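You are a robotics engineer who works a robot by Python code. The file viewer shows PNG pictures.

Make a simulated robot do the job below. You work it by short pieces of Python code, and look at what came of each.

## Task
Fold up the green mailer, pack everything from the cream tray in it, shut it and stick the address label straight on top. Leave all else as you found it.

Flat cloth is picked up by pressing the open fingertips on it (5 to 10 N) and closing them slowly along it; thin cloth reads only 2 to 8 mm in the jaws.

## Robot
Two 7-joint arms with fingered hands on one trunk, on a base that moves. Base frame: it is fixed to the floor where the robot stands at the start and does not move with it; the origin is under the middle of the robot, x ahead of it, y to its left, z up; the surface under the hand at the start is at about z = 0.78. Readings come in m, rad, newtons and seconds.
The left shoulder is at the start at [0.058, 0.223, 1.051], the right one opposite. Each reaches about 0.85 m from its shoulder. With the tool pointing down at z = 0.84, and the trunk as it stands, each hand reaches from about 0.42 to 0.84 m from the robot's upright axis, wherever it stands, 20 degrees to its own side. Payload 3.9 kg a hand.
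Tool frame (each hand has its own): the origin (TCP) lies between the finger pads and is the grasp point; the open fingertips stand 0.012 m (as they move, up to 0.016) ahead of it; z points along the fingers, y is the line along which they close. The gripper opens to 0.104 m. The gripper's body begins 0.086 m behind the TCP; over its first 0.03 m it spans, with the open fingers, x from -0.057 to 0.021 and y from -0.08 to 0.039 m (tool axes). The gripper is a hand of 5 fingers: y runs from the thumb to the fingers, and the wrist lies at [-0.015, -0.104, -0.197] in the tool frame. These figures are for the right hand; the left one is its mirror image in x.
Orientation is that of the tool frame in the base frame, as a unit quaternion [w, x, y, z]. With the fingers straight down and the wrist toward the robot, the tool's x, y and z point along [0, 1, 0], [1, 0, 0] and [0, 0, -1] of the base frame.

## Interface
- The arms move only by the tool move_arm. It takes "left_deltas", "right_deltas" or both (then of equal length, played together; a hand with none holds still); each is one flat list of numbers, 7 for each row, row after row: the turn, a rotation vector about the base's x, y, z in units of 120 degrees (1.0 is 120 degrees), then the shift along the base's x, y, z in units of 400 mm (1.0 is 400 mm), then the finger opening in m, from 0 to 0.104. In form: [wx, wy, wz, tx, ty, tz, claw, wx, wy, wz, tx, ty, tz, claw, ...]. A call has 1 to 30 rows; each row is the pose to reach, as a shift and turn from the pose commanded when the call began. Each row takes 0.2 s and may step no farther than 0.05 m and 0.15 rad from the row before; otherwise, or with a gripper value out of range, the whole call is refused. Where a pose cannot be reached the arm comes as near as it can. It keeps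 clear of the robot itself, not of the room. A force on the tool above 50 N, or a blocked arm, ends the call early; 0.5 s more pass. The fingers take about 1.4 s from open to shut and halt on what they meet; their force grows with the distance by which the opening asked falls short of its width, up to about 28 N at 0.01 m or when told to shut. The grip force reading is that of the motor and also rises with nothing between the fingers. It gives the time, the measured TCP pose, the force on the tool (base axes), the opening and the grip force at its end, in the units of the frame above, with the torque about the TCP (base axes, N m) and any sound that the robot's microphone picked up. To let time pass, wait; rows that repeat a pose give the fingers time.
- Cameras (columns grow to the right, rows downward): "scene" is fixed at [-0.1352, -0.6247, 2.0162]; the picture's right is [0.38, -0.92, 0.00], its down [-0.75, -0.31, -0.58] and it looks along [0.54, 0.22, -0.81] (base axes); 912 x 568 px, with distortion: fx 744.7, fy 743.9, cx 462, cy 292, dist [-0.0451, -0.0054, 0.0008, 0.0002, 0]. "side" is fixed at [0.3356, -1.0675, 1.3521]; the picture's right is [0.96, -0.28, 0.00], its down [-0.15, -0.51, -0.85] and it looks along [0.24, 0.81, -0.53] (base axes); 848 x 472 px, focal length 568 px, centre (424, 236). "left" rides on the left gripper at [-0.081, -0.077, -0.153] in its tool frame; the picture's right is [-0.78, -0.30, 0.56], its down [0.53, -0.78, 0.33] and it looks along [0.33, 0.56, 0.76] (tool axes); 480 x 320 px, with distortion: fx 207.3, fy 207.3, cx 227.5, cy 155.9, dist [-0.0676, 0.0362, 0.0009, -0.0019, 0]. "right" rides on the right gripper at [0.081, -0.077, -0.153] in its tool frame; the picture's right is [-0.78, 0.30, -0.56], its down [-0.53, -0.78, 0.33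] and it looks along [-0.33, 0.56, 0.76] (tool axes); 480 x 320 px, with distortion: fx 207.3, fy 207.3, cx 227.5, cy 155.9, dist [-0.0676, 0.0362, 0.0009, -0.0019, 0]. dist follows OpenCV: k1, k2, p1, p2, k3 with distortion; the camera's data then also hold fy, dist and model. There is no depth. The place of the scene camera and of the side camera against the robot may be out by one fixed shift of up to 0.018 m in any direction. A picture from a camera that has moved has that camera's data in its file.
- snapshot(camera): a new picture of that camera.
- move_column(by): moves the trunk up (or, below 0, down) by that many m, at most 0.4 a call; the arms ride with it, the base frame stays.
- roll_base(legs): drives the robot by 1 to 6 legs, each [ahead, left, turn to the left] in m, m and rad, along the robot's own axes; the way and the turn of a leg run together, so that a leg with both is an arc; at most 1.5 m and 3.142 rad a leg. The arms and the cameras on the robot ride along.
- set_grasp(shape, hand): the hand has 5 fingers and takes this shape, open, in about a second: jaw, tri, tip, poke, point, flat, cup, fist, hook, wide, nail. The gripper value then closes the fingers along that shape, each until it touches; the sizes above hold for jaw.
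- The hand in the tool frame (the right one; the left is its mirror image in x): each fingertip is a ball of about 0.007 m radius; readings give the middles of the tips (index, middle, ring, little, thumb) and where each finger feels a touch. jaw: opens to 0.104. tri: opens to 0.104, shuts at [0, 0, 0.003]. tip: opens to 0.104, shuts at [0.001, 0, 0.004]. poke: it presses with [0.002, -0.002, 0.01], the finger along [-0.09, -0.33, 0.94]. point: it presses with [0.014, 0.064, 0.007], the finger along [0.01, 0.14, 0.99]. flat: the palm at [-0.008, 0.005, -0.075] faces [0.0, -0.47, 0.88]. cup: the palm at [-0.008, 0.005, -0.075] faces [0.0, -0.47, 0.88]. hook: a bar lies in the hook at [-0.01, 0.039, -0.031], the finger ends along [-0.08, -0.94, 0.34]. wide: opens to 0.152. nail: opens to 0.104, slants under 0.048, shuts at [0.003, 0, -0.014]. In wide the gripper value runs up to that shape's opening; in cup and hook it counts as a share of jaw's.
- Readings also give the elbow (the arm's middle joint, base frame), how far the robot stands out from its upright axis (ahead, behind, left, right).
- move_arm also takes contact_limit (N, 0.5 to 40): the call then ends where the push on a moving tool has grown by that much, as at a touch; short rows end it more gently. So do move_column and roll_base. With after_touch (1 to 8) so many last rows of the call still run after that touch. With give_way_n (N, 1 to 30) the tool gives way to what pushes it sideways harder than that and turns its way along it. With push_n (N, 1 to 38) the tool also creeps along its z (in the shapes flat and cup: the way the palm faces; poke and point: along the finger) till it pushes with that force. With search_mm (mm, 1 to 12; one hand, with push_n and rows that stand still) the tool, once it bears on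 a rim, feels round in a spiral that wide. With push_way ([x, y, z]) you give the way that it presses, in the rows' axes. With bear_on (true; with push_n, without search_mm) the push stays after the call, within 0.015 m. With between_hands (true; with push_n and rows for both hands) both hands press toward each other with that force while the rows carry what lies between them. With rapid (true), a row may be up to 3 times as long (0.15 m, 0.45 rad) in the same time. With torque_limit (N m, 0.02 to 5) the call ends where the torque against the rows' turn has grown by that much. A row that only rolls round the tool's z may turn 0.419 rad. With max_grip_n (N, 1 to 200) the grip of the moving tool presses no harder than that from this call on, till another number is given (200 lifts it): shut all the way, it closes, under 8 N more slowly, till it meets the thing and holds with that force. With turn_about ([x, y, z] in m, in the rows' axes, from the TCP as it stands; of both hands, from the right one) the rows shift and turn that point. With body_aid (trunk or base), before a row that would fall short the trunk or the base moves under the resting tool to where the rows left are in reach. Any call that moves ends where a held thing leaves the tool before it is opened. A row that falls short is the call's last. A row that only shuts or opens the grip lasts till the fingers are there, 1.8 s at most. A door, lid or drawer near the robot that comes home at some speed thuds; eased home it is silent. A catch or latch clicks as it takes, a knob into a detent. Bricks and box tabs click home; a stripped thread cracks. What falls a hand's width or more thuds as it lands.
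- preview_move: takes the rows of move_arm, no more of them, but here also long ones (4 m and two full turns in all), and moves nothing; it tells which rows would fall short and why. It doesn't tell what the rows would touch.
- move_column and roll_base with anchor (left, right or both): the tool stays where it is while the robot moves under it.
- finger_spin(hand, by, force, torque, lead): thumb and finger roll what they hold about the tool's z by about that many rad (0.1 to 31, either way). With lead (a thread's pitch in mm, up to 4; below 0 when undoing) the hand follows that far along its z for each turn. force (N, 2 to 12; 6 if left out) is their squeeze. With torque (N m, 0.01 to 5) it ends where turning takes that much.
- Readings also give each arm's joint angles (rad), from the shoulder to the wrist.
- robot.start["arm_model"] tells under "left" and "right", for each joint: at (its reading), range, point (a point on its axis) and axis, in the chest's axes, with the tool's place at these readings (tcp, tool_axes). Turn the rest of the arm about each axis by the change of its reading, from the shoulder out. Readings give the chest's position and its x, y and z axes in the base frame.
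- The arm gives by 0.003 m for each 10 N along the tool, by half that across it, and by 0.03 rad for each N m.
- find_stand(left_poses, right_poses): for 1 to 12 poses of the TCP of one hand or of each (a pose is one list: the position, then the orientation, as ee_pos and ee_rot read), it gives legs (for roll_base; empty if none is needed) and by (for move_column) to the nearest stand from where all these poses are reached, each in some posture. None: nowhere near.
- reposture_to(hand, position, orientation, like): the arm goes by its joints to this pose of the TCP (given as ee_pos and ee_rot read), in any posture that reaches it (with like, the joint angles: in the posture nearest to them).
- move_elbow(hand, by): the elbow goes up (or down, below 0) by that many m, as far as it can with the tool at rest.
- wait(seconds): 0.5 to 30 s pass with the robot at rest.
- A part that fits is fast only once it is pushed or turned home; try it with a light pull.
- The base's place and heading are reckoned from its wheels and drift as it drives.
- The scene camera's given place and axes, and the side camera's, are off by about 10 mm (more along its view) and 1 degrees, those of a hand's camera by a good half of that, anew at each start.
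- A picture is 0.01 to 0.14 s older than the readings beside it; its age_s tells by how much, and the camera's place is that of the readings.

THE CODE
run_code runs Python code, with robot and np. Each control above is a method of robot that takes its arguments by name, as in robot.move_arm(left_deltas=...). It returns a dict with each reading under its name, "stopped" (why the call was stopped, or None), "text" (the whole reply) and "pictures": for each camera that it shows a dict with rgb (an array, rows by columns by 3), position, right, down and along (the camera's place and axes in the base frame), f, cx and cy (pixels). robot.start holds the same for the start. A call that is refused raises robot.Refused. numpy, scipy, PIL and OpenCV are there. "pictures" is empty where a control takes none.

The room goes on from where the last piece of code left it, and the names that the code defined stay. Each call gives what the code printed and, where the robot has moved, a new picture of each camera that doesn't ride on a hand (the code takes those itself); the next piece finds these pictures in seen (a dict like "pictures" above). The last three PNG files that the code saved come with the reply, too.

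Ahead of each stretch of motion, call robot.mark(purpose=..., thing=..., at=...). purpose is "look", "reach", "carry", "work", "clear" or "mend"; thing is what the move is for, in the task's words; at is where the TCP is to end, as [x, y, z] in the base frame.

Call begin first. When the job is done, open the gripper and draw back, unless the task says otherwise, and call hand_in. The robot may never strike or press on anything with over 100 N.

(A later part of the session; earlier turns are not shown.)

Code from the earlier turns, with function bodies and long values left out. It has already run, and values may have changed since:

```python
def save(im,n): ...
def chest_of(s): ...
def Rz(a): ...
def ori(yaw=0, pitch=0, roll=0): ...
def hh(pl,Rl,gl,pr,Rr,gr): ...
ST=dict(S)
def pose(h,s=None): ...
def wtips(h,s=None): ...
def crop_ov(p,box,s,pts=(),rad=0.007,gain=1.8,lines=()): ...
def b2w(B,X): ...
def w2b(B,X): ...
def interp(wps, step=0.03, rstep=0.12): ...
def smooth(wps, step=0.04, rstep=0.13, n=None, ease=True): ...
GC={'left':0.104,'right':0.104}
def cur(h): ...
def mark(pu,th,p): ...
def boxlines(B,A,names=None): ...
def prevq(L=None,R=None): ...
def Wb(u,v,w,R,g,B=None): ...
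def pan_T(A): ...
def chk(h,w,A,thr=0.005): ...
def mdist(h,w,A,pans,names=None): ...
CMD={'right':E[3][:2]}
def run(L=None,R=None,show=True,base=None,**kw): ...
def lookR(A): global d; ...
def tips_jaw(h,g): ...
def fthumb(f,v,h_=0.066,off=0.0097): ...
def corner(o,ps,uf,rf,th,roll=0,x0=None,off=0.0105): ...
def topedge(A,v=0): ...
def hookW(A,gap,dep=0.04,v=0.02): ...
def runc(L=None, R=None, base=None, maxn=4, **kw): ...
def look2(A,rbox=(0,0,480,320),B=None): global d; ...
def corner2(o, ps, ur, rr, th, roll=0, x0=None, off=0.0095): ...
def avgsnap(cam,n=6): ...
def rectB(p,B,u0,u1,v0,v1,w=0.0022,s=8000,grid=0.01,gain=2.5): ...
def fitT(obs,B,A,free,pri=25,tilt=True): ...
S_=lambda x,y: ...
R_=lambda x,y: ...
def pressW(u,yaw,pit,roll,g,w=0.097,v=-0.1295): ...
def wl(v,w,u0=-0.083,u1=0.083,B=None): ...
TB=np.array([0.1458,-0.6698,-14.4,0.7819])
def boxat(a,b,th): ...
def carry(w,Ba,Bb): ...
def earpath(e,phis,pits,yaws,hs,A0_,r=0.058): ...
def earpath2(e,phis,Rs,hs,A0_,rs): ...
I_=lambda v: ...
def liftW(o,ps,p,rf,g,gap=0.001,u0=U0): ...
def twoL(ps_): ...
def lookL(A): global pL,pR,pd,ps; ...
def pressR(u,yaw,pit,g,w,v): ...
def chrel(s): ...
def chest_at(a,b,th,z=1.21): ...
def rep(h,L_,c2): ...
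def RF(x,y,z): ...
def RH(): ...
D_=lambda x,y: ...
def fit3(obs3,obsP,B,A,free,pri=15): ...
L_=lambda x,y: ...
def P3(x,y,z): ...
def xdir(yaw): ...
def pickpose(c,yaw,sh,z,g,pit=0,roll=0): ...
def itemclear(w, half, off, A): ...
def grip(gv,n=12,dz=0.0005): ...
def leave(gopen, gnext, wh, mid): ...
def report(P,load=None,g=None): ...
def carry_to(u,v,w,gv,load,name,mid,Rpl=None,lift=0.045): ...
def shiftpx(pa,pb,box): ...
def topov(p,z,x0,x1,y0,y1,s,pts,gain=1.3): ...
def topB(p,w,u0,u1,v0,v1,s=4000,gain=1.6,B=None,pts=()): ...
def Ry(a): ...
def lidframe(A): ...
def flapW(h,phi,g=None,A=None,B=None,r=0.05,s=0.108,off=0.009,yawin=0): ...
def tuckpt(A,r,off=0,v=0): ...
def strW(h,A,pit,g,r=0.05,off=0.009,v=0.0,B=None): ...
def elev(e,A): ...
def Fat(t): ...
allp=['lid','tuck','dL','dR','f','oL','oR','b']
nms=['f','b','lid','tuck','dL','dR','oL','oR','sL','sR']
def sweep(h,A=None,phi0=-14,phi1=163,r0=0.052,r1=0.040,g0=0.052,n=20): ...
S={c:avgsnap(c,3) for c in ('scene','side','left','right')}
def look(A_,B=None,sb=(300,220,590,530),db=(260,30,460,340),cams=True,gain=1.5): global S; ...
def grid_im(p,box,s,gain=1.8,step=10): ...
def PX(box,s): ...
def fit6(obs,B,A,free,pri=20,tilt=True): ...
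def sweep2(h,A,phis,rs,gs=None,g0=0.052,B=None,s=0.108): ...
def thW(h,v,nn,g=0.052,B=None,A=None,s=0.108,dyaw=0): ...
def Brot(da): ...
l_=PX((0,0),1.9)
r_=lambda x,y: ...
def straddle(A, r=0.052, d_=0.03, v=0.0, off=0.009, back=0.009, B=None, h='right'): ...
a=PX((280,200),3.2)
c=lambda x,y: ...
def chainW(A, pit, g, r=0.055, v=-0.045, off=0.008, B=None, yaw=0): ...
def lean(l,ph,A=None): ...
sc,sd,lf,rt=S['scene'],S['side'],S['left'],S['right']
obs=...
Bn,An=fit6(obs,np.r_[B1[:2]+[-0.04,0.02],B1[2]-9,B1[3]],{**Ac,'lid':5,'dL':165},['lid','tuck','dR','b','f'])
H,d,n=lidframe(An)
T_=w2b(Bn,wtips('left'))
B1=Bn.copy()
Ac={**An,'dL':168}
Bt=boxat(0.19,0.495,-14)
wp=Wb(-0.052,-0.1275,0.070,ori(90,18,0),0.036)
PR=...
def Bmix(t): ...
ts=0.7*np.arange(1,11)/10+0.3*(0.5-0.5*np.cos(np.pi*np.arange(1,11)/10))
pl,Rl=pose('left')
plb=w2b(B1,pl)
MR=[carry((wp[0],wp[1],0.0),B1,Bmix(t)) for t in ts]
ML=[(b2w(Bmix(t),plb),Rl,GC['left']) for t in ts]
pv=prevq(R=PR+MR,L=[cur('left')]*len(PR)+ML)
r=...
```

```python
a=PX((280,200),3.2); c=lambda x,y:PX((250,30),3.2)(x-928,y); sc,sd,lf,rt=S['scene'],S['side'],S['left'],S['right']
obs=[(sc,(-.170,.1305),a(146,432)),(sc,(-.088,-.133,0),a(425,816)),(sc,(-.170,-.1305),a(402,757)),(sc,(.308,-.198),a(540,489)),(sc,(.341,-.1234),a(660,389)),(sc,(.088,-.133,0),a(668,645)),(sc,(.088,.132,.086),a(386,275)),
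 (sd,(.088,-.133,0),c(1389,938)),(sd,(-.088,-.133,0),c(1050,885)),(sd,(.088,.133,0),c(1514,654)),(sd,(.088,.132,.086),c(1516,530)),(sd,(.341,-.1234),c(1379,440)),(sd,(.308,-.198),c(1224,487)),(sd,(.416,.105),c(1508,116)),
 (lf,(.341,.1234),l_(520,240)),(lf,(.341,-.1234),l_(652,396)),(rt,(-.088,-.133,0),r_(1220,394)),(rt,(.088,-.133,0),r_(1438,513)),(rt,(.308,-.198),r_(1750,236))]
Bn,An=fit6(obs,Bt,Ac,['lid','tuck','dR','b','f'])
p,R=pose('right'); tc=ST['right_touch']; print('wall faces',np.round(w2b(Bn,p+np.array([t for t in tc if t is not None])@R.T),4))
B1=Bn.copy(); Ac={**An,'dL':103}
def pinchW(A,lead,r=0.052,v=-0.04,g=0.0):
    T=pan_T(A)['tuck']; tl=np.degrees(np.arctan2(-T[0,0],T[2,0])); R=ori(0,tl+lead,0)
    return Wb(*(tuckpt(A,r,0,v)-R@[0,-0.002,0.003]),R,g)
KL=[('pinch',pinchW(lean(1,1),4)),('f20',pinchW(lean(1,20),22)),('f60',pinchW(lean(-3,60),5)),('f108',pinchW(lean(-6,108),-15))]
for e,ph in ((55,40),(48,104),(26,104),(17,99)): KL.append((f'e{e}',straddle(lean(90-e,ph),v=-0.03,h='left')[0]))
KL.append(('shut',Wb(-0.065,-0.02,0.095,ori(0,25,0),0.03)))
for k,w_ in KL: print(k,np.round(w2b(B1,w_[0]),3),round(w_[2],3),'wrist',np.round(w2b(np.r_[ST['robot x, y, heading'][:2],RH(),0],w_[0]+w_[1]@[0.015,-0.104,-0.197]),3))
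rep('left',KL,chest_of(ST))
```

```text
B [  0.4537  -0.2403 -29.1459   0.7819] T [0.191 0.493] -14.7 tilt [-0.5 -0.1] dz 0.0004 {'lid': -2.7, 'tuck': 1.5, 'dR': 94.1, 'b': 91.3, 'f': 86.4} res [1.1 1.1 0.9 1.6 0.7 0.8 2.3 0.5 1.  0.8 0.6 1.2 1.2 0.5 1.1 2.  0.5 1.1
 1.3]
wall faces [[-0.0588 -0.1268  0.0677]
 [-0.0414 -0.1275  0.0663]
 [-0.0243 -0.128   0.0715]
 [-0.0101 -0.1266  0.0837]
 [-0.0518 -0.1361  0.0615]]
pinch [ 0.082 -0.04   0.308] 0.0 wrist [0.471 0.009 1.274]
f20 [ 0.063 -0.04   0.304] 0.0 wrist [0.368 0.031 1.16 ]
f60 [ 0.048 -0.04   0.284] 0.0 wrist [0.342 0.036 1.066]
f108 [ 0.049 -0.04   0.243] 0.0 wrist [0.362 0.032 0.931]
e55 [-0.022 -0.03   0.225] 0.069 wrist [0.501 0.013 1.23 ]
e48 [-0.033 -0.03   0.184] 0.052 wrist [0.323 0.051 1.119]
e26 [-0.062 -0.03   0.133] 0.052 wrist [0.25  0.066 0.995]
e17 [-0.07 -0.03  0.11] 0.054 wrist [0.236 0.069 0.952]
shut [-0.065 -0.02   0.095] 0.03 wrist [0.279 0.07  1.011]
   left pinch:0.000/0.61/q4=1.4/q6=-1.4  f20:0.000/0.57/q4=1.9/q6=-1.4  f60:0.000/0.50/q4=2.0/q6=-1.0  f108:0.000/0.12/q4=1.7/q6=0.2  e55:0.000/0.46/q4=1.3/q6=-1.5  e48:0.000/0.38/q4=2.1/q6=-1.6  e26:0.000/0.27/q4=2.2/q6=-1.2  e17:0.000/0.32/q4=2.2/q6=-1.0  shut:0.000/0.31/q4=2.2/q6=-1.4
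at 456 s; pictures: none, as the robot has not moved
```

```python
pc,Rc=CMD['right']; pb=w2b(B1,pc)
ph_=pressR(-0.004,90,42,0.03,0.087+0.007+0.008,-0.1325); pt_=pressR(-0.004,90,42,0.03,0.087+0.007-0.006,-0.1325)
PR=smooth([(pc,Rc,0.03),Wb(pb[0]+0.003,pb[1]-0.004,0.098,ori(90,22,0),0.03),Wb(-0.025,-0.145,0.102,ori(90,36,0),0.03),ph_],step=0.025)
print([round(float(mdist('right',w_,Ac,allp+['sR','iR'])),3) for w_ in PR]); pv=prevq(R=PR+[pt_]); print(pv)
if 'every row' in pv:
    mark('reach','mailer side wall',pt_[0])
    r=run(R=[(pc,Rc,0.03)],base='cmd',max_grip_n=200)
    r=run(R=PR,base='cmd')
    if not r['stopped']: r=run(R=interp([ph_,pt_],step=0.005),base='cmd',contact_limit=3)
    print(np.round(w2b(B1,wtips('right')),4))
    p,R=pose('right'); print(np.round(w2b(B1,p+np.array([t for t in ST['right_touch'] if t is not None])@R.T),4),ST['right_touch'])
    look({**Ac,'dL':165},sb=(280,200,570,510),db=(250,30,450,340))
```

```text
[0.008, 0.004, 0.009, 0.01]
every row is in reach
t 457.4 stopped: None
  left [0.5728, -0.1953, 0.9731] F [-0.7, -0.3, 0.8] M [0.01, 0.02, -0.02] g 0.0104 0.1 el [0.2825, 0.1742, 0.9393]
  right [0.3462, -0.327, 0.8518] F [-0.4, 0.3, 0.2] M [0.02, 0.02, 0.02] g 0.0294 0.1 el [0.0535, -0.6299, 1.1354]
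  | left_touch: [[-0.006, 0.0074, 0.0032], -, -, -, [0.0, -0.0085, 0.0058]]
  | right joints allow a turn about the tool's z of: [0.698, -2.793]
t 458.6 stopped: None
  left [0.5728, -0.1953, 0.9732] F [0.7, 0.4, 0.1] M [0.03, 0.0, -0.01] g 0.0105 0.0 el [0.284, 0.1761, 0.9386]
  right [0.3735, -0.3689, 0.8731] F [0.4, -0.3, 0.1] M [-0.02, 0.0, 0.0] g 0.0297 0.0 el [-0.0024, -0.6265, 1.0262]
  | left_touch: [[-0.0069, 0.0067, 0.0031], -, -, -, [0.0006, -0.006, 0.0054]]
  | right joints allow a turn about the tool's z of: [1.396, -2.269]
t 460.0 stopped: stopped in row 3 (right hand): the force on the tool changed by as much as was asked; the commanded pose now lies on the row's line, as far along as the tool got
  left [0.5729, -0.1951, 0.9731] F [0.0, 0.0, 0.6] M [0.02, 0.03, 0.0] g 0.01 0.1 el [0.2854, 0.1748, 0.936]
  right [0.3732, -0.3692, 0.8614] F [-1.2, -0.1, 1.8] M [0.0, -0.06, 0.08] g 0.0303 0.0 el [-0.0045, -0.6208, 1.0108]
  | left_touch: [[-0.0067, 0.0072, 0.0036], -, -, -, [-0.0008, -0.0082, 0.0059]]
  | right_touch: [-, [-0.0122, 0.0191, 0.0101], -, -, -]
  | right joints allow a turn about the tool's z of: [1.396, -2.094]
  | stopped in row 3 (right hand): the force on the tool changed by as much as was asked; the commanded pose now lies on the row's line, as far along as the tool got
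[[-0.0134 -0.133   0.0914]
 [ 0.0037 -0.1327  0.0912]
 [ 0.0193 -0.1356  0.0942]
 [ 0.0353 -0.1427  0.1052]
 [-0.0074 -0.1664  0.0614]]
[[ 0.0047 -0.1308  0.0848]] [None, [-0.0122, 0.0191, 0.0101], None, None, None]
at 460 s; pictures: scene, side, a.png, c.png
```

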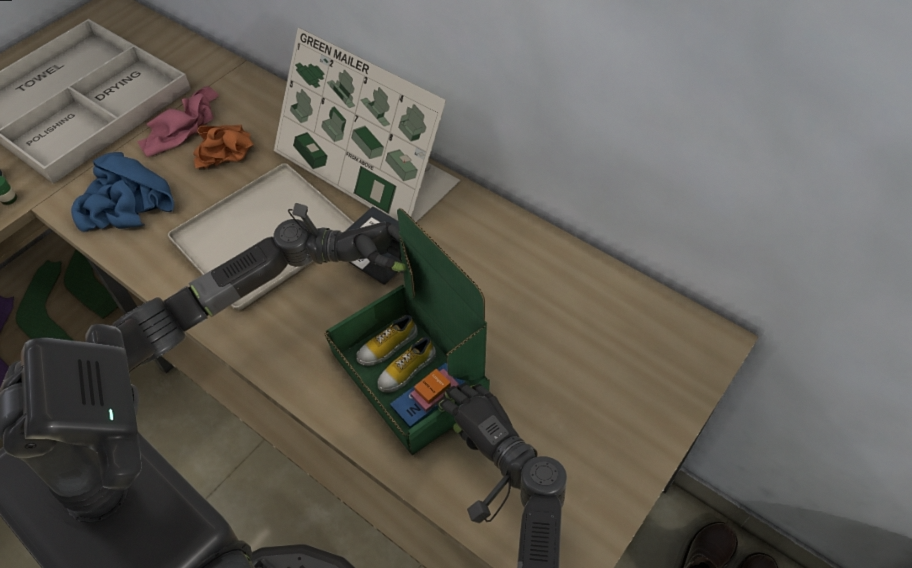

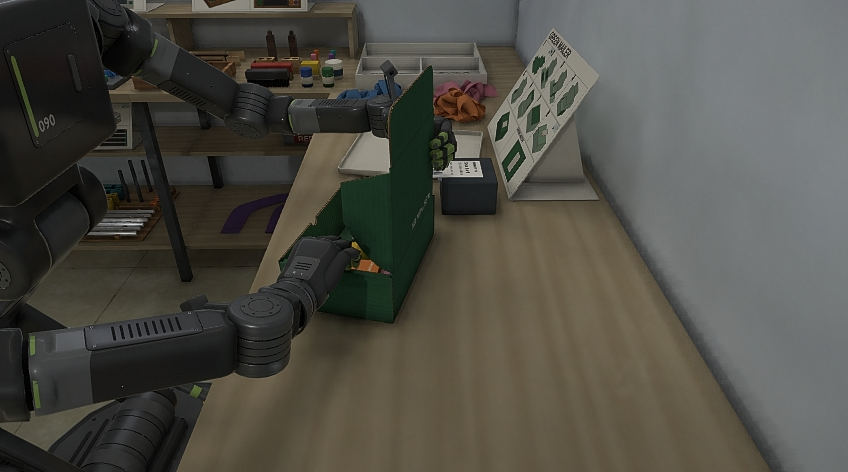

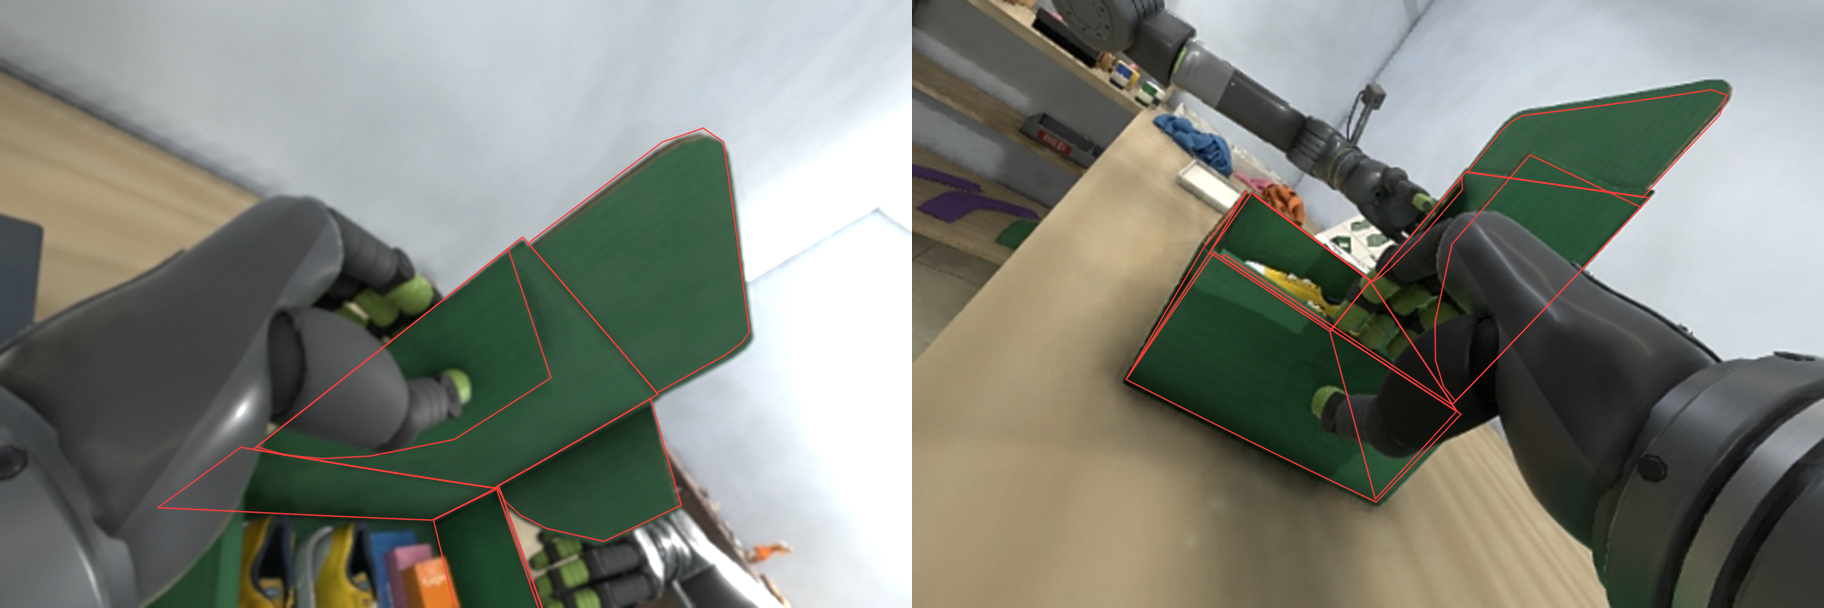

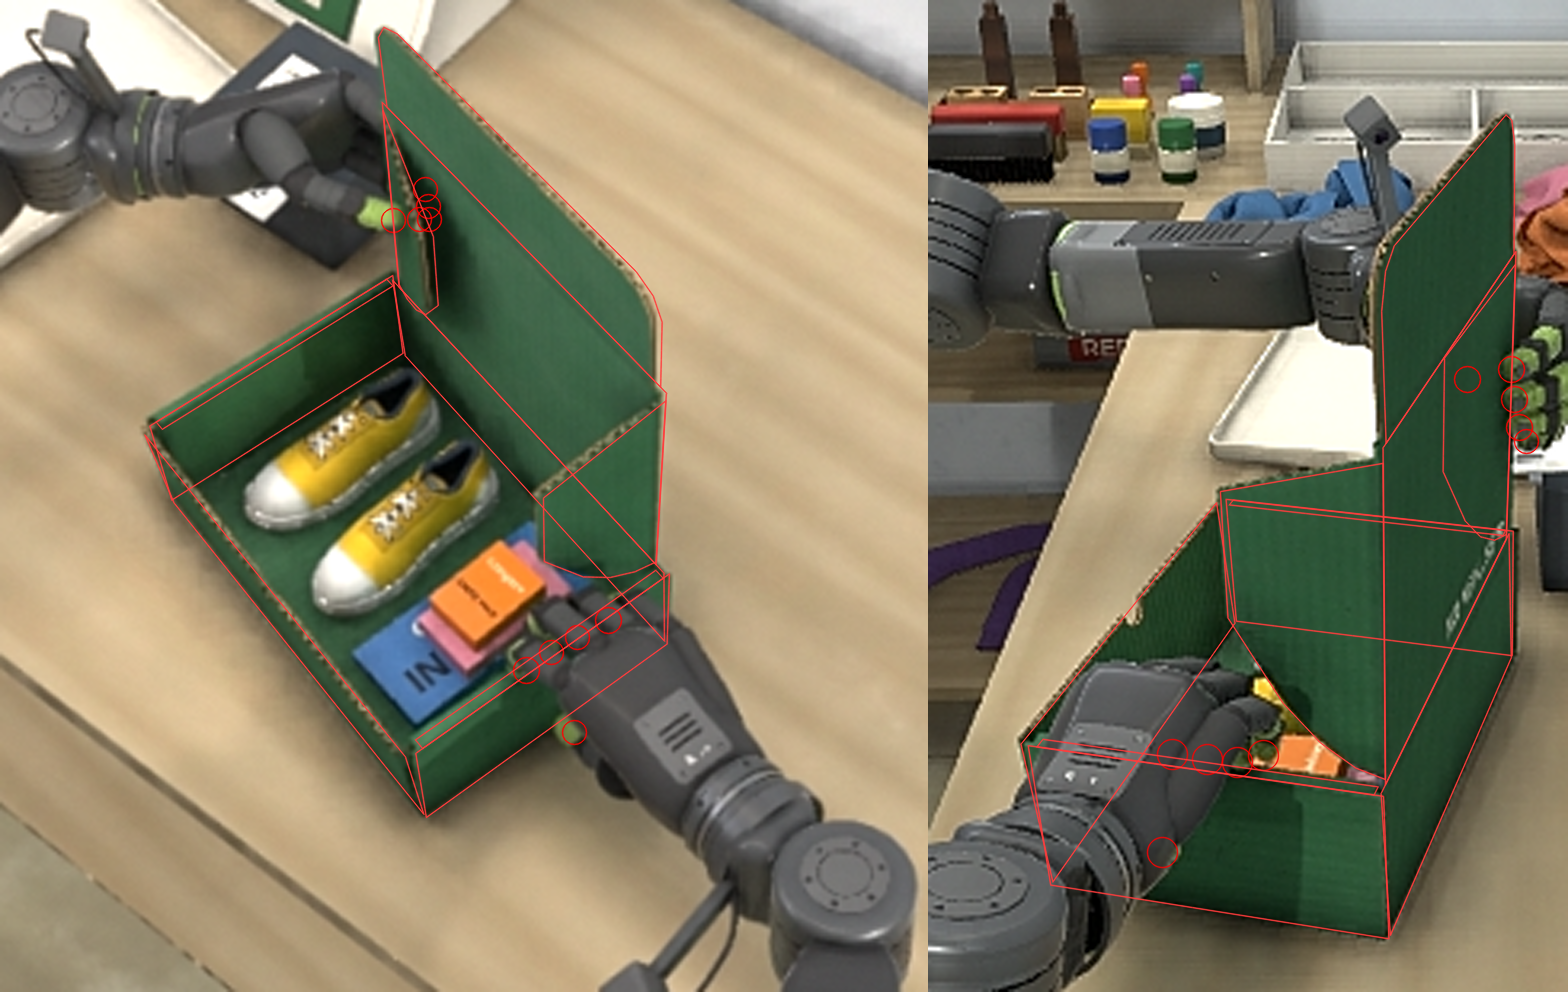

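```python
p,R=pose('right'); vdir=Rz(B1[2])@[0,1,0]
mark('work','mailer side wall',p)
r=run(R=[(p+vdir*0.001,R,0.03)]*5,push_n=18,bear_on=True,push_way=[0,0,-1])
print(np.round(w2b(B1,wtips('right')),4))
p,R=pose('right'); print(np.round(w2b(B1,p+np.array([t for t in ST['right_touch'] if t is not None])@R.T),4))
H,d,n=lidframe(Ac); T_=w2b(B1,wtips('left')); print(np.round(np.c_[(T_-H)@d,T_[:,1],(T_-H)@n],4))
pn=pinchW(lean(2,1),4,g=0.04); tb=w2b(B1,pn[0]); print(tb)
PLa=smooth([cur('left'),thW('left',0.094,0.033,0.033),thW('left',0.110,0.046,0.046),thW('left',0.133,0.052,0.054),thW('left',0.152,0.052,0.054)],n=6)
print(prevq(L=PLa))
look({**Ac,'dL':165},sb=(280,200,570,510),db=(250,30,450,340))
```

```text
t 461.6 stopped: None
  left [0.572, -0.1953, 0.9735] F [0.2, 0.8, -1.1] M [0.01, 0.01, -0.03] g 0.0112 0.1 el [0.2854, 0.1737, 0.9371]
  right [0.3754, -0.3702, 0.8583] F [-2.7, -2.1, 16.9] M [0.3, -0.31, -0.05] g 0.0316 0.1 el [-0.0047, -0.6171, 1.0026]
  | left_touch: [[-0.0061, 0.0072, 0.0032], -, -, -, [0.0003, -0.0068, 0.0059]]
  | right_touch: [[0.0063, 0.0211, 0.008], [-0.0108, 0.022, 0.0091], -, -, -]
  | right joints allow a turn about the tool's z of: [1.396, -2.094]
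[[-0.0113 -0.1314  0.0891]
 [ 0.0063 -0.1314  0.0899]
 [ 0.0216 -0.1357  0.0917]
 [ 0.0376 -0.143   0.1026]
 [-0.0049 -0.1658  0.058 ]]
[[-0.0115 -0.1307  0.0851]
 [ 0.0056 -0.1293  0.085 ]]
[[ 0.1155  0.0938 -0.0052]
 [ 0.0981  0.0947 -0.0072]
 [ 0.0809  0.0984 -0.0095]
 [ 0.0671  0.1111 -0.0112]
 [ 0.1072  0.0926  0.0178]]
[ 0.07789142 -0.04        0.30742581]
every row is in reach
at 462 s; pictures: scene, side, a.png, c.png
```

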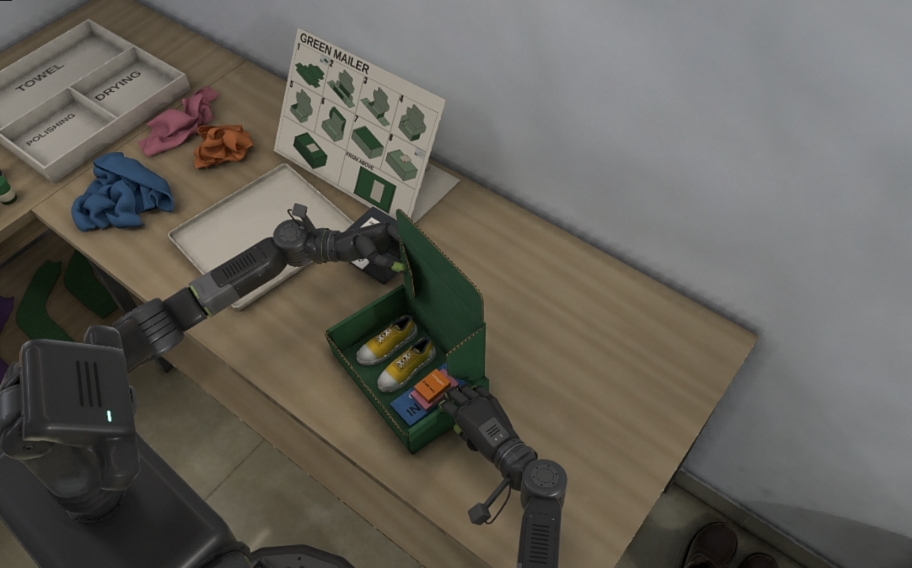

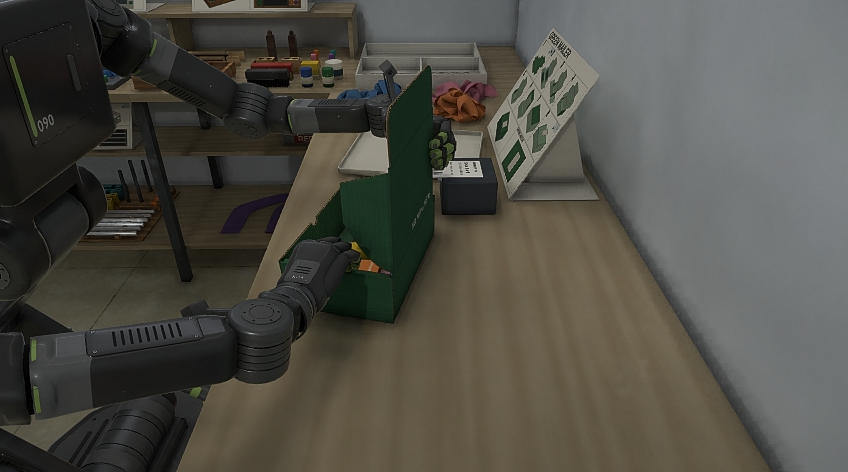

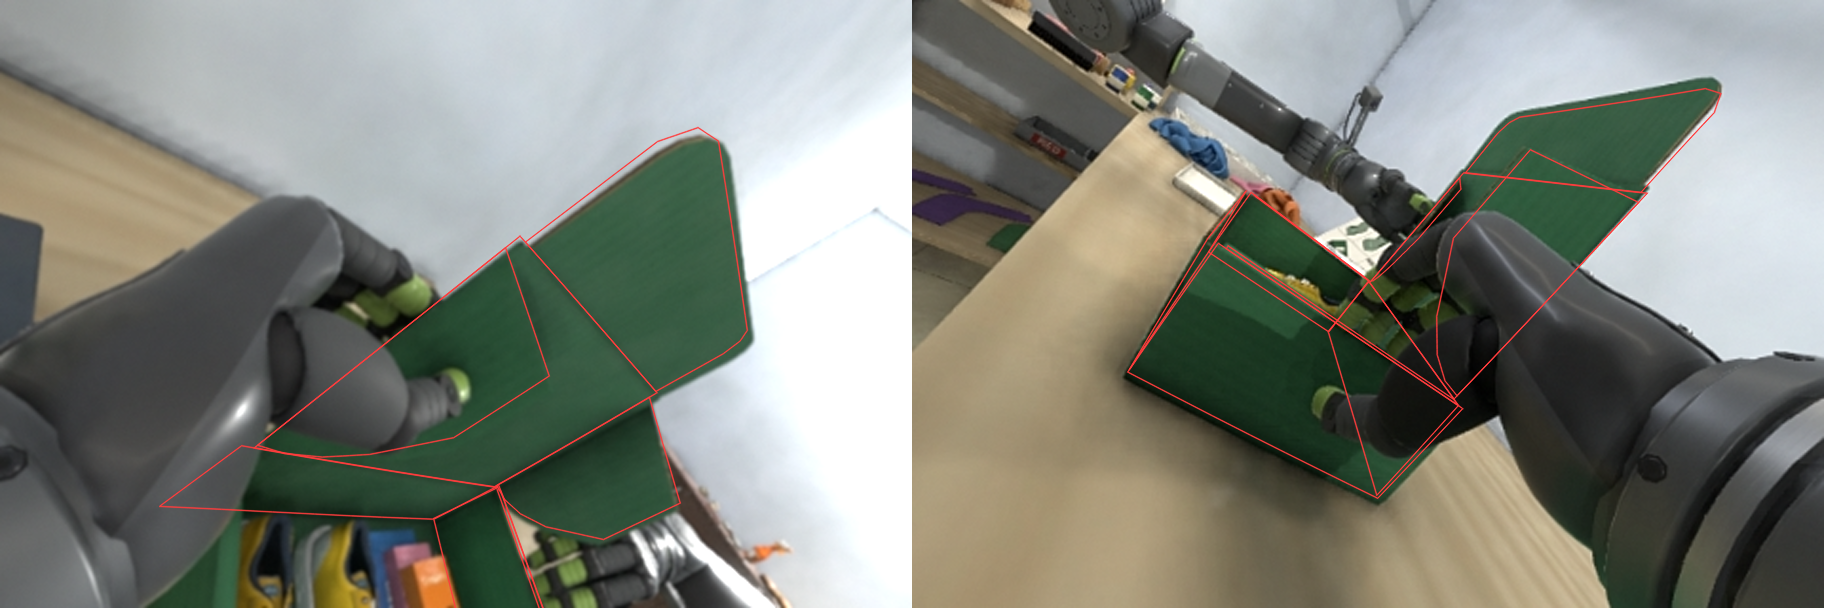

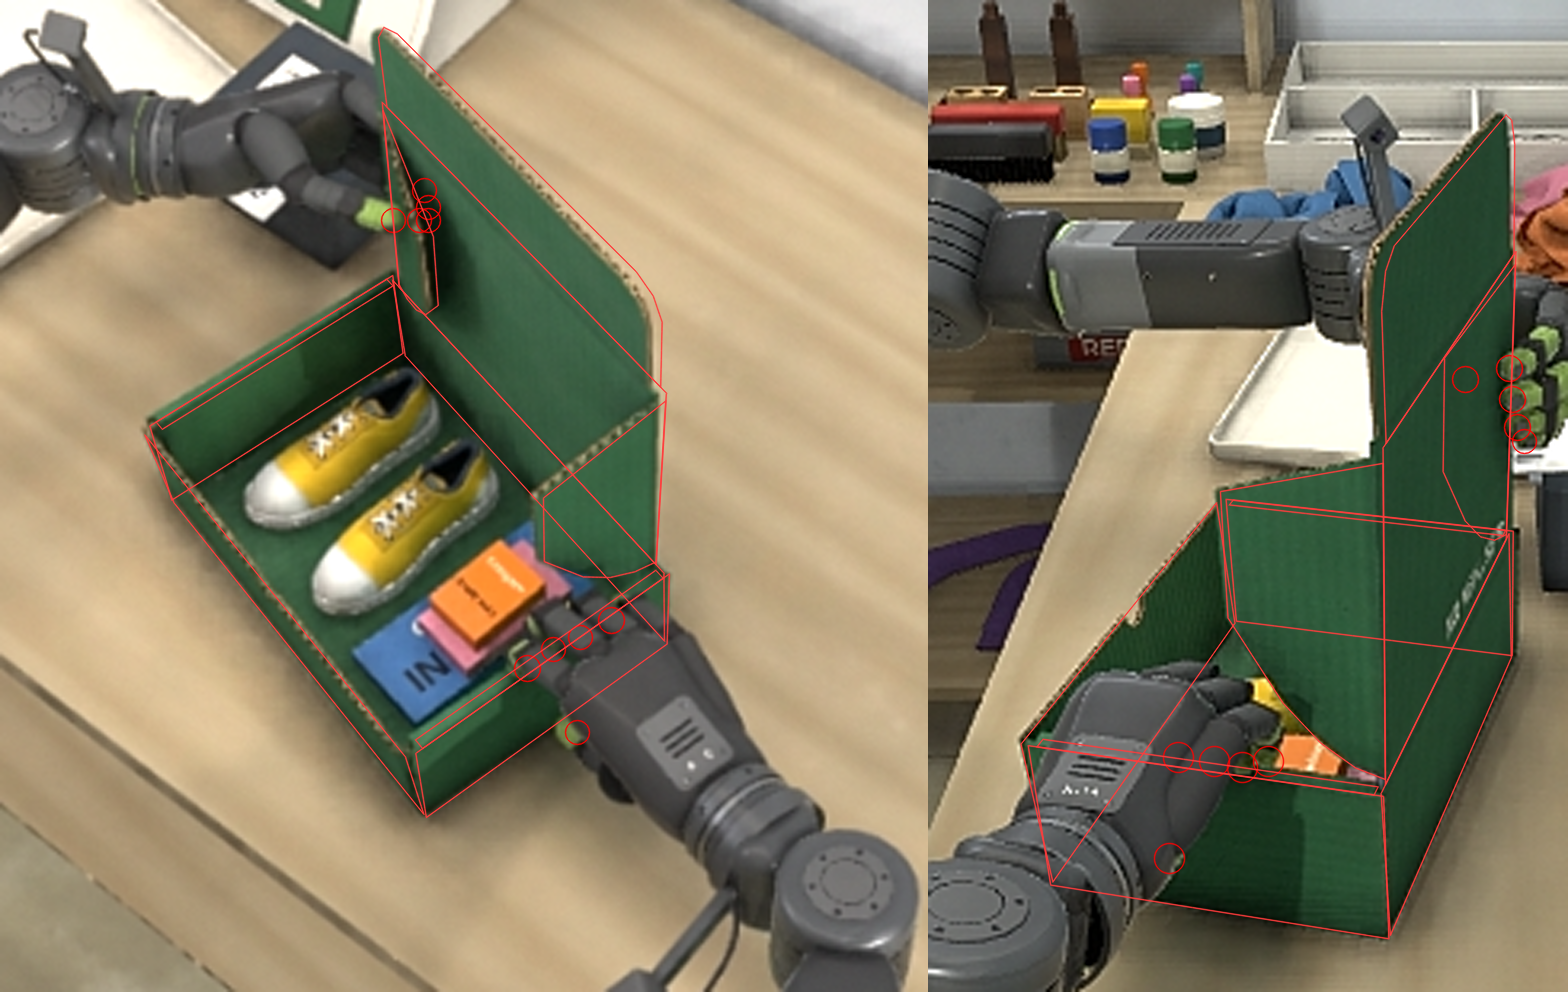

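```python
Ac={**Ac,'lid':Ac['lid']+0.6}
Am=lean(3,1); pn=pinchW(Am,3,g=0.06); tb=w2b(B1,pn[0]); print(tb)
PL=smooth([cur('left'),thW('left',0.094,0.033,0.033),thW('left',0.110,0.046,0.046),thW('left',0.133,0.054,0.058),thW('left',0.152,0.054,0.06)],n=5)
PL=PL+smooth([PL[-1],Wb(0.066,0.172,0.25,ori(0,3,-68),0.064),Wb(0.070,0.145,0.314,ori(0,5,-38),0.066),Wb(tb[0],0.045,0.320,ori(0,7,-10),0.064),pn],step=0.036)
for A_ in (lean(0,1),lean(7,1)): print([round(float(mdist('left',w_,A_,allp)),3) for w_ in PL])
pv=prevq(L=PL); print(pv)
if 'every row' in pv:
    mark('reach','tuck flap',pn[0]); r=runc(L=PL,base='cmd')
    look(Am,sb=(280,200,570,510),db=(250,30,450,340))
```

```text
[ 0.07404581 -0.04        0.30724205]
[-0.01, -0.007, -0.008, 0.015, 0.028, 0.034, 0.038, 0.042, 0.043, 0.043, 0.037, 0.03, 0.023, 0.02, 0.021, 0.02, 0.019, 0.019, 0.018]
[-0.007, -0.01, -0.007, 0.012, 0.029, 0.036, 0.041, 0.045, 0.049, 0.049, 0.041, 0.031, 0.022, 0.015, 0.013, 0.012, 0.011, 0.011, 0.012]
every row is in reach
t 466.6 stopped: None
  left [0.4982, -0.3123, 1.0887] F [0.4, 0.4, -0.2] M [0.0, 0.01, -0.03] g 0.0602 0.1 el [0.3691, 0.0532, 1.1831]
  right [0.3758, -0.3695, 0.8604] F [0.7, 0.4, 19.0] M [0.3, -0.29, 0.0] g 0.0293 0.0 el [-0.0028, -0.6167, 1.0032]
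  | right_touch: [[0.0059, 0.0199, 0.0093], [-0.0096, 0.0214, 0.0111], -, -, -]
  | left joints allow a turn about the tool's z of: [1.745, -1.571]
at 467 s; pictures: scene, side, a.png, c.png
```

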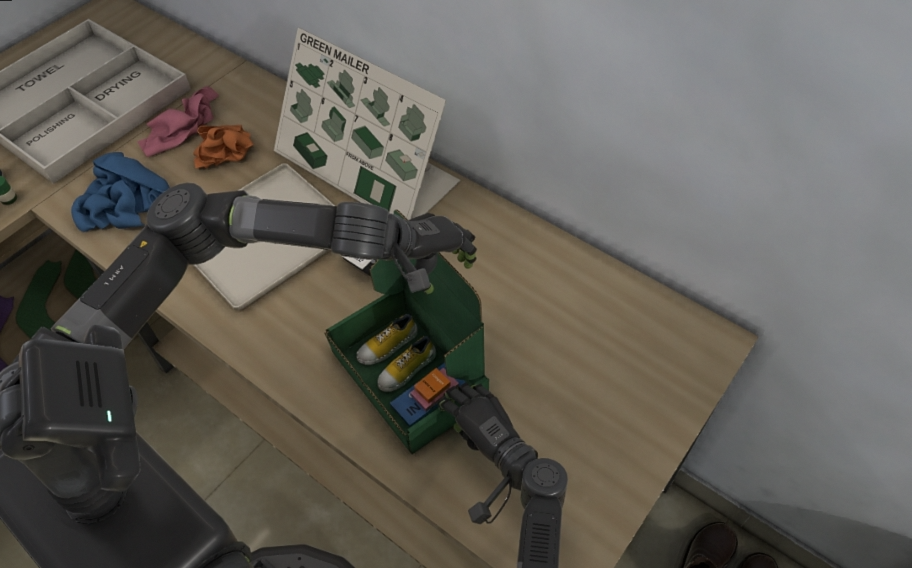

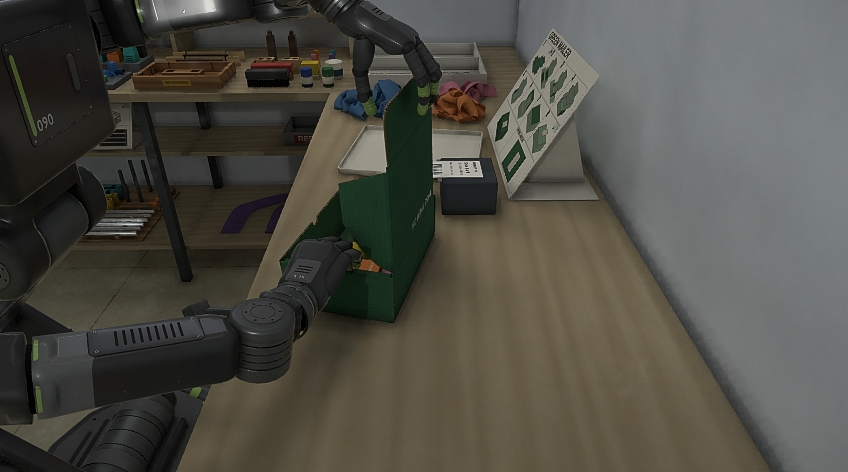

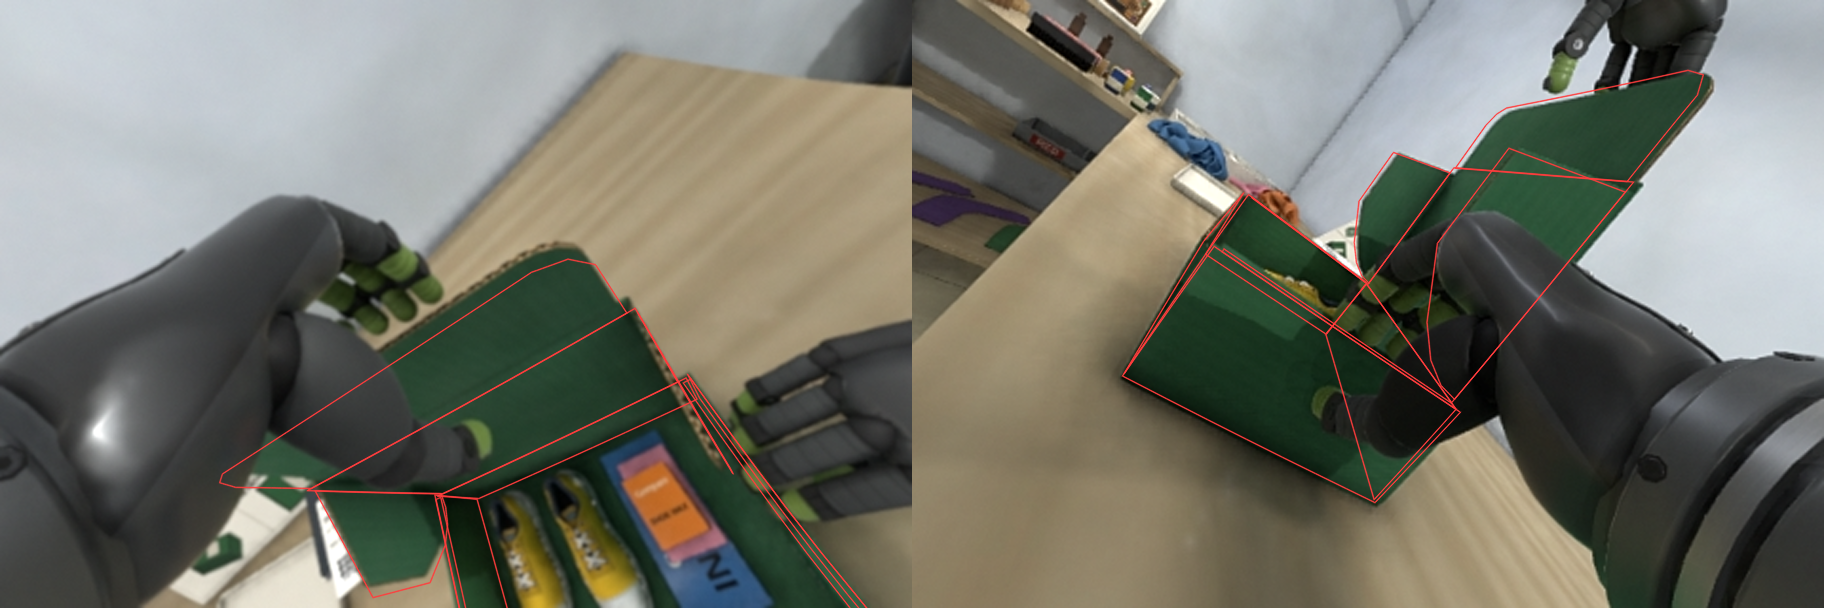

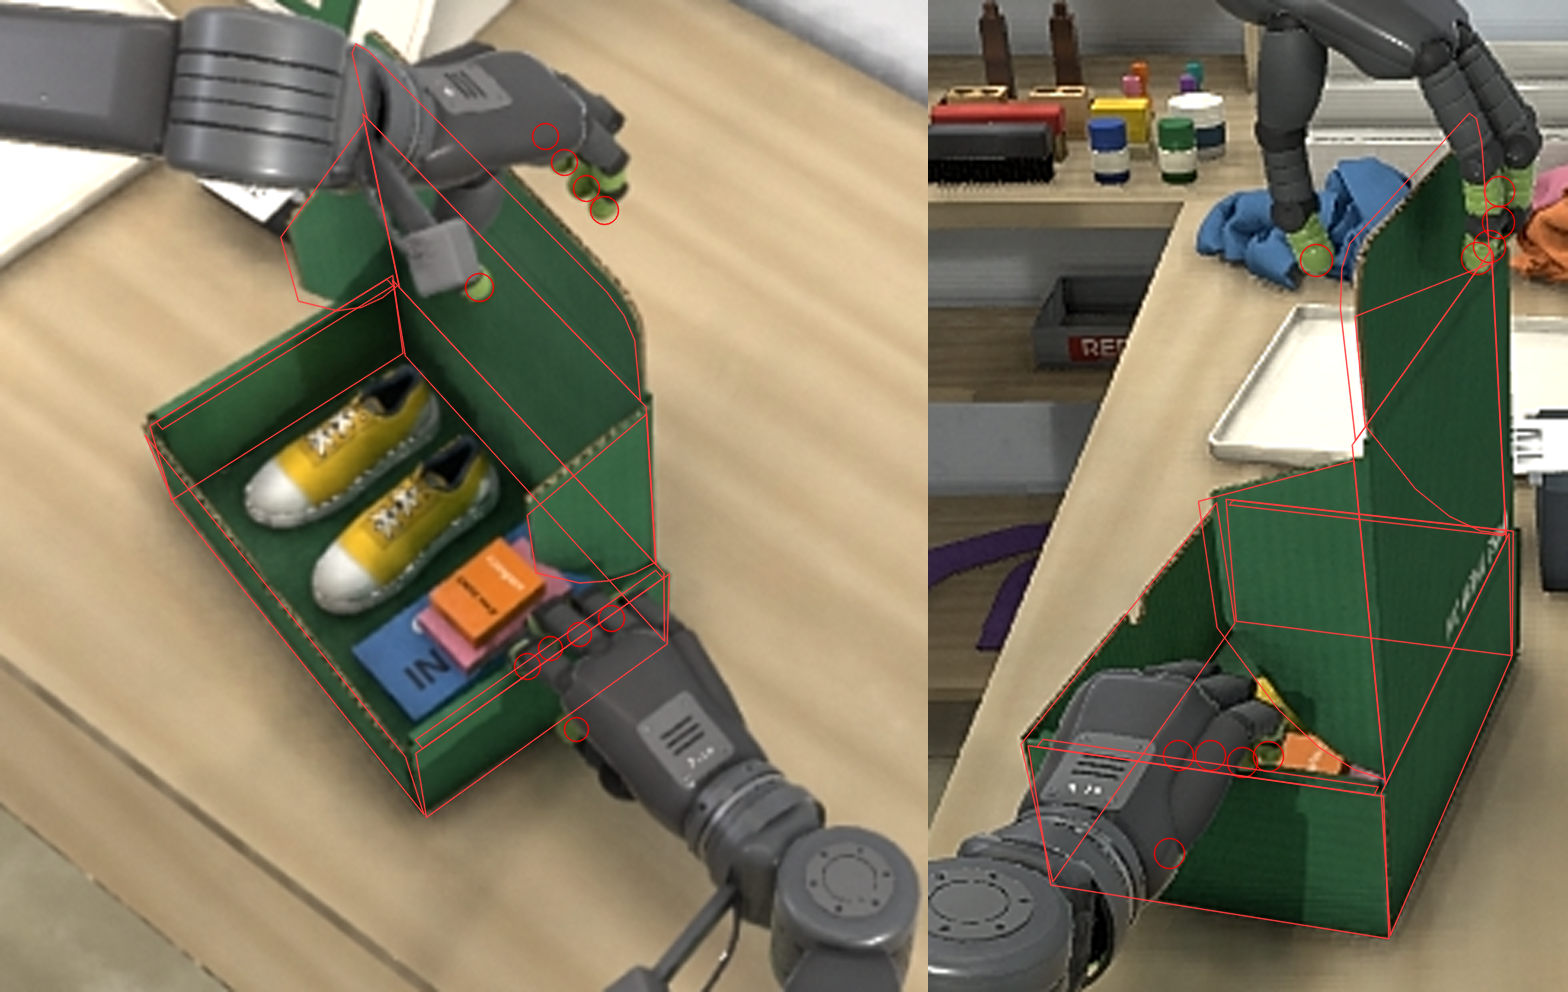

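```python
Ac={**Ac,'b':89.5,'dR':95,'dL':103}; Ac=lean(1,1)
pn=pinchW(Ac,4,g=0.0)
keys=[(2,5,11),(3,11,17),(3,19,20),(2,29,20),(1,40,16),(0,50,12),(-1,60,8),(-2,70,3),(-3,80,-2),(-4,89,-7),(-5,98,-11),(-6,107,-14)]
KW=[pinchW(lean(l,ph),ld) for l,ph,ld in keys]
F1=smooth([pn]+KW[:5],step=0.012,rstep=0.10); F2=smooth(KW[4:],step=0.012,rstep=0.10)
print(len(F1),len(F2)); 
for w_,(l,ph,ld) in zip(KW,keys): print(ph,np.round(w2b(B1,w_[0]),3),chk('left',w_,lean(l,ph),0.003)[:4],hh(*w_,*cur('right')))
pv=prevq(L=[pn]+F1+F2); print(pv)
if 'every row' in pv:
    mark('work','tuck flap',KW[-1][0])
    r=run(L=[pn],base='cmd',max_grip_n=24)
    if not r['stopped']: r=runc(L=F1,base='cmd')
    look(lean(1,40),sb=(280,200,570,510),db=(250,30,450,340))
```

```text
9 6
5 [ 0.076 -0.04   0.307] [(-2, 'tuck', 'thT'), (1, 'tuck', 'ixT'), (1, 'tuck', 'liT'), (1, 'tuck', 'miT')] (191, 'thT', 'li')
11 [ 0.066 -0.04   0.306] [(-2, 'tuck', 'thT'), (-1, 'tuck', 'liT'), (0, 'tuck', 'li'), (1, 'tuck', 'ixT')] (188, 'thT', 'ri')
19 [ 0.059 -0.04   0.304] [(-2, 'tuck', 'liT'), (-2, 'tuck', 'thT'), (-1, 'tuck', 'li'), (0, 'tuck', 'riT')] (183, 'th', 'palm')
29 [ 0.054 -0.04   0.3  ] [(-2, 'tuck', 'liT'), (-2, 'tuck', 'thT'), (-1, 'tuck', 'li'), (0, 'tuck', 'riT')] (176, 'th', 'palm')
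40 [ 0.049 -0.04   0.295] [(-2, 'tuck', 'thT'), (-1, 'tuck', 'liT'), (1, 'tuck', 'ixT'), (1, 'tuck', 'li')] (168, 'th', 'mi')
50 [ 0.046 -0.04   0.289] [(-2, 'tuck', 'thT'), (1, 'tuck', 'ixT'), (1, 'tuck', 'liT'), (1, 'tuck', 'miT')] (160, 'cam', 'palm')
60 [ 0.044 -0.04   0.282] [(-2, 'tuck', 'thT'), (1, 'tuck', 'ixT'), (1, 'tuck', 'miT'), (1, 'tuck', 'riT')] (145, 'cam', 'palm')
70 [ 0.043 -0.04   0.275] [(-2, 'tuck', 'thT'), (1, 'tuck', 'ixT'), (1, 'tuck', 'miT'), (1, 'tuck', 'th')] (132, 'cam', 'palm')
80 [ 0.043 -0.04   0.267] [(-2, 'tuck', 'thT'), (0, 'tuck', 'th'), (1, 'tuck', 'ixT'), (1, 'tuck', 'miT')] (119, 'cam', 'palm')
89 [ 0.045 -0.04   0.259] [(-2, 'tuck', 'thT'), (0, 'tuck', 'th'), (1, 'tuck', 'ixT'), (1, 'tuck', 'miT')] (108, 'cam', 'palm')
98 [ 0.048 -0.04   0.251] [(-2, 'tuck', 'thT'), (-1, 'tuck', 'th'), (1, 'tuck', 'ixT'), (1, 'tuck', 'miT')] (95, 'cam', 'palm')
107 [ 0.051 -0.04   0.244] [(-2, 'tuck', 'thT'), (-1, 'tuck', 'th'), (1, 'tuck', 'ixT'), (1, 'tuck', 'miT')] (80, 'cam', 'ix')
every row is in reach
t 467.2 stopped: None
  left [0.5067, -0.3175, 1.0887] F [-0.3, 0.0, 0.5] M [-0.01, -0.01, 0.0] g 0.0477 0.0 el [0.3655, 0.0467, 1.1904]
  right [0.3756, -0.3695, 0.8609] F [0.1, 0.4, 18.0] M [0.27, -0.35, 0.05] g 0.0309 0.1 el [-0.0028, -0.6167, 1.0032]
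  | right_touch: [[0.0065, 0.0192, 0.0091], [-0.0111, 0.0198, 0.0091], -, -, -]
  | left joints allow a turn about the tool's z of: [1.745, -1.396]
t 470.0 stopped: None
  left [0.4717, -0.2988, 1.081] F [-2.2, 0.7, 5.5] M [0.22, 0.18, -0.02] g 0.0 24.6 el [0.3701, 0.1191, 1.1021]
  right [0.3755, -0.3698, 0.861] F [1.8, -0.1, 18.7] M [0.26, -0.32, -0.01] g 0.0299 0.1 el [-0.0032, -0.6175, 1.0039]
  | left_touch: [[-0.0064, 0.0068, -0.019], [0.0104, -0.0018, 0.0023], [0.0276, -0.0008, -0.0009], -, [-0.0003, -0.0058, 0.0043]]
  | right_touch: [[0.0061, 0.0197, 0.009], [-0.0111, 0.0197, 0.0102], -, -, -]
  | left joints allow a turn about the tool's z of: [3.491, -1.571]
at 470 s; pictures: scene, side, a.png, c.png
```

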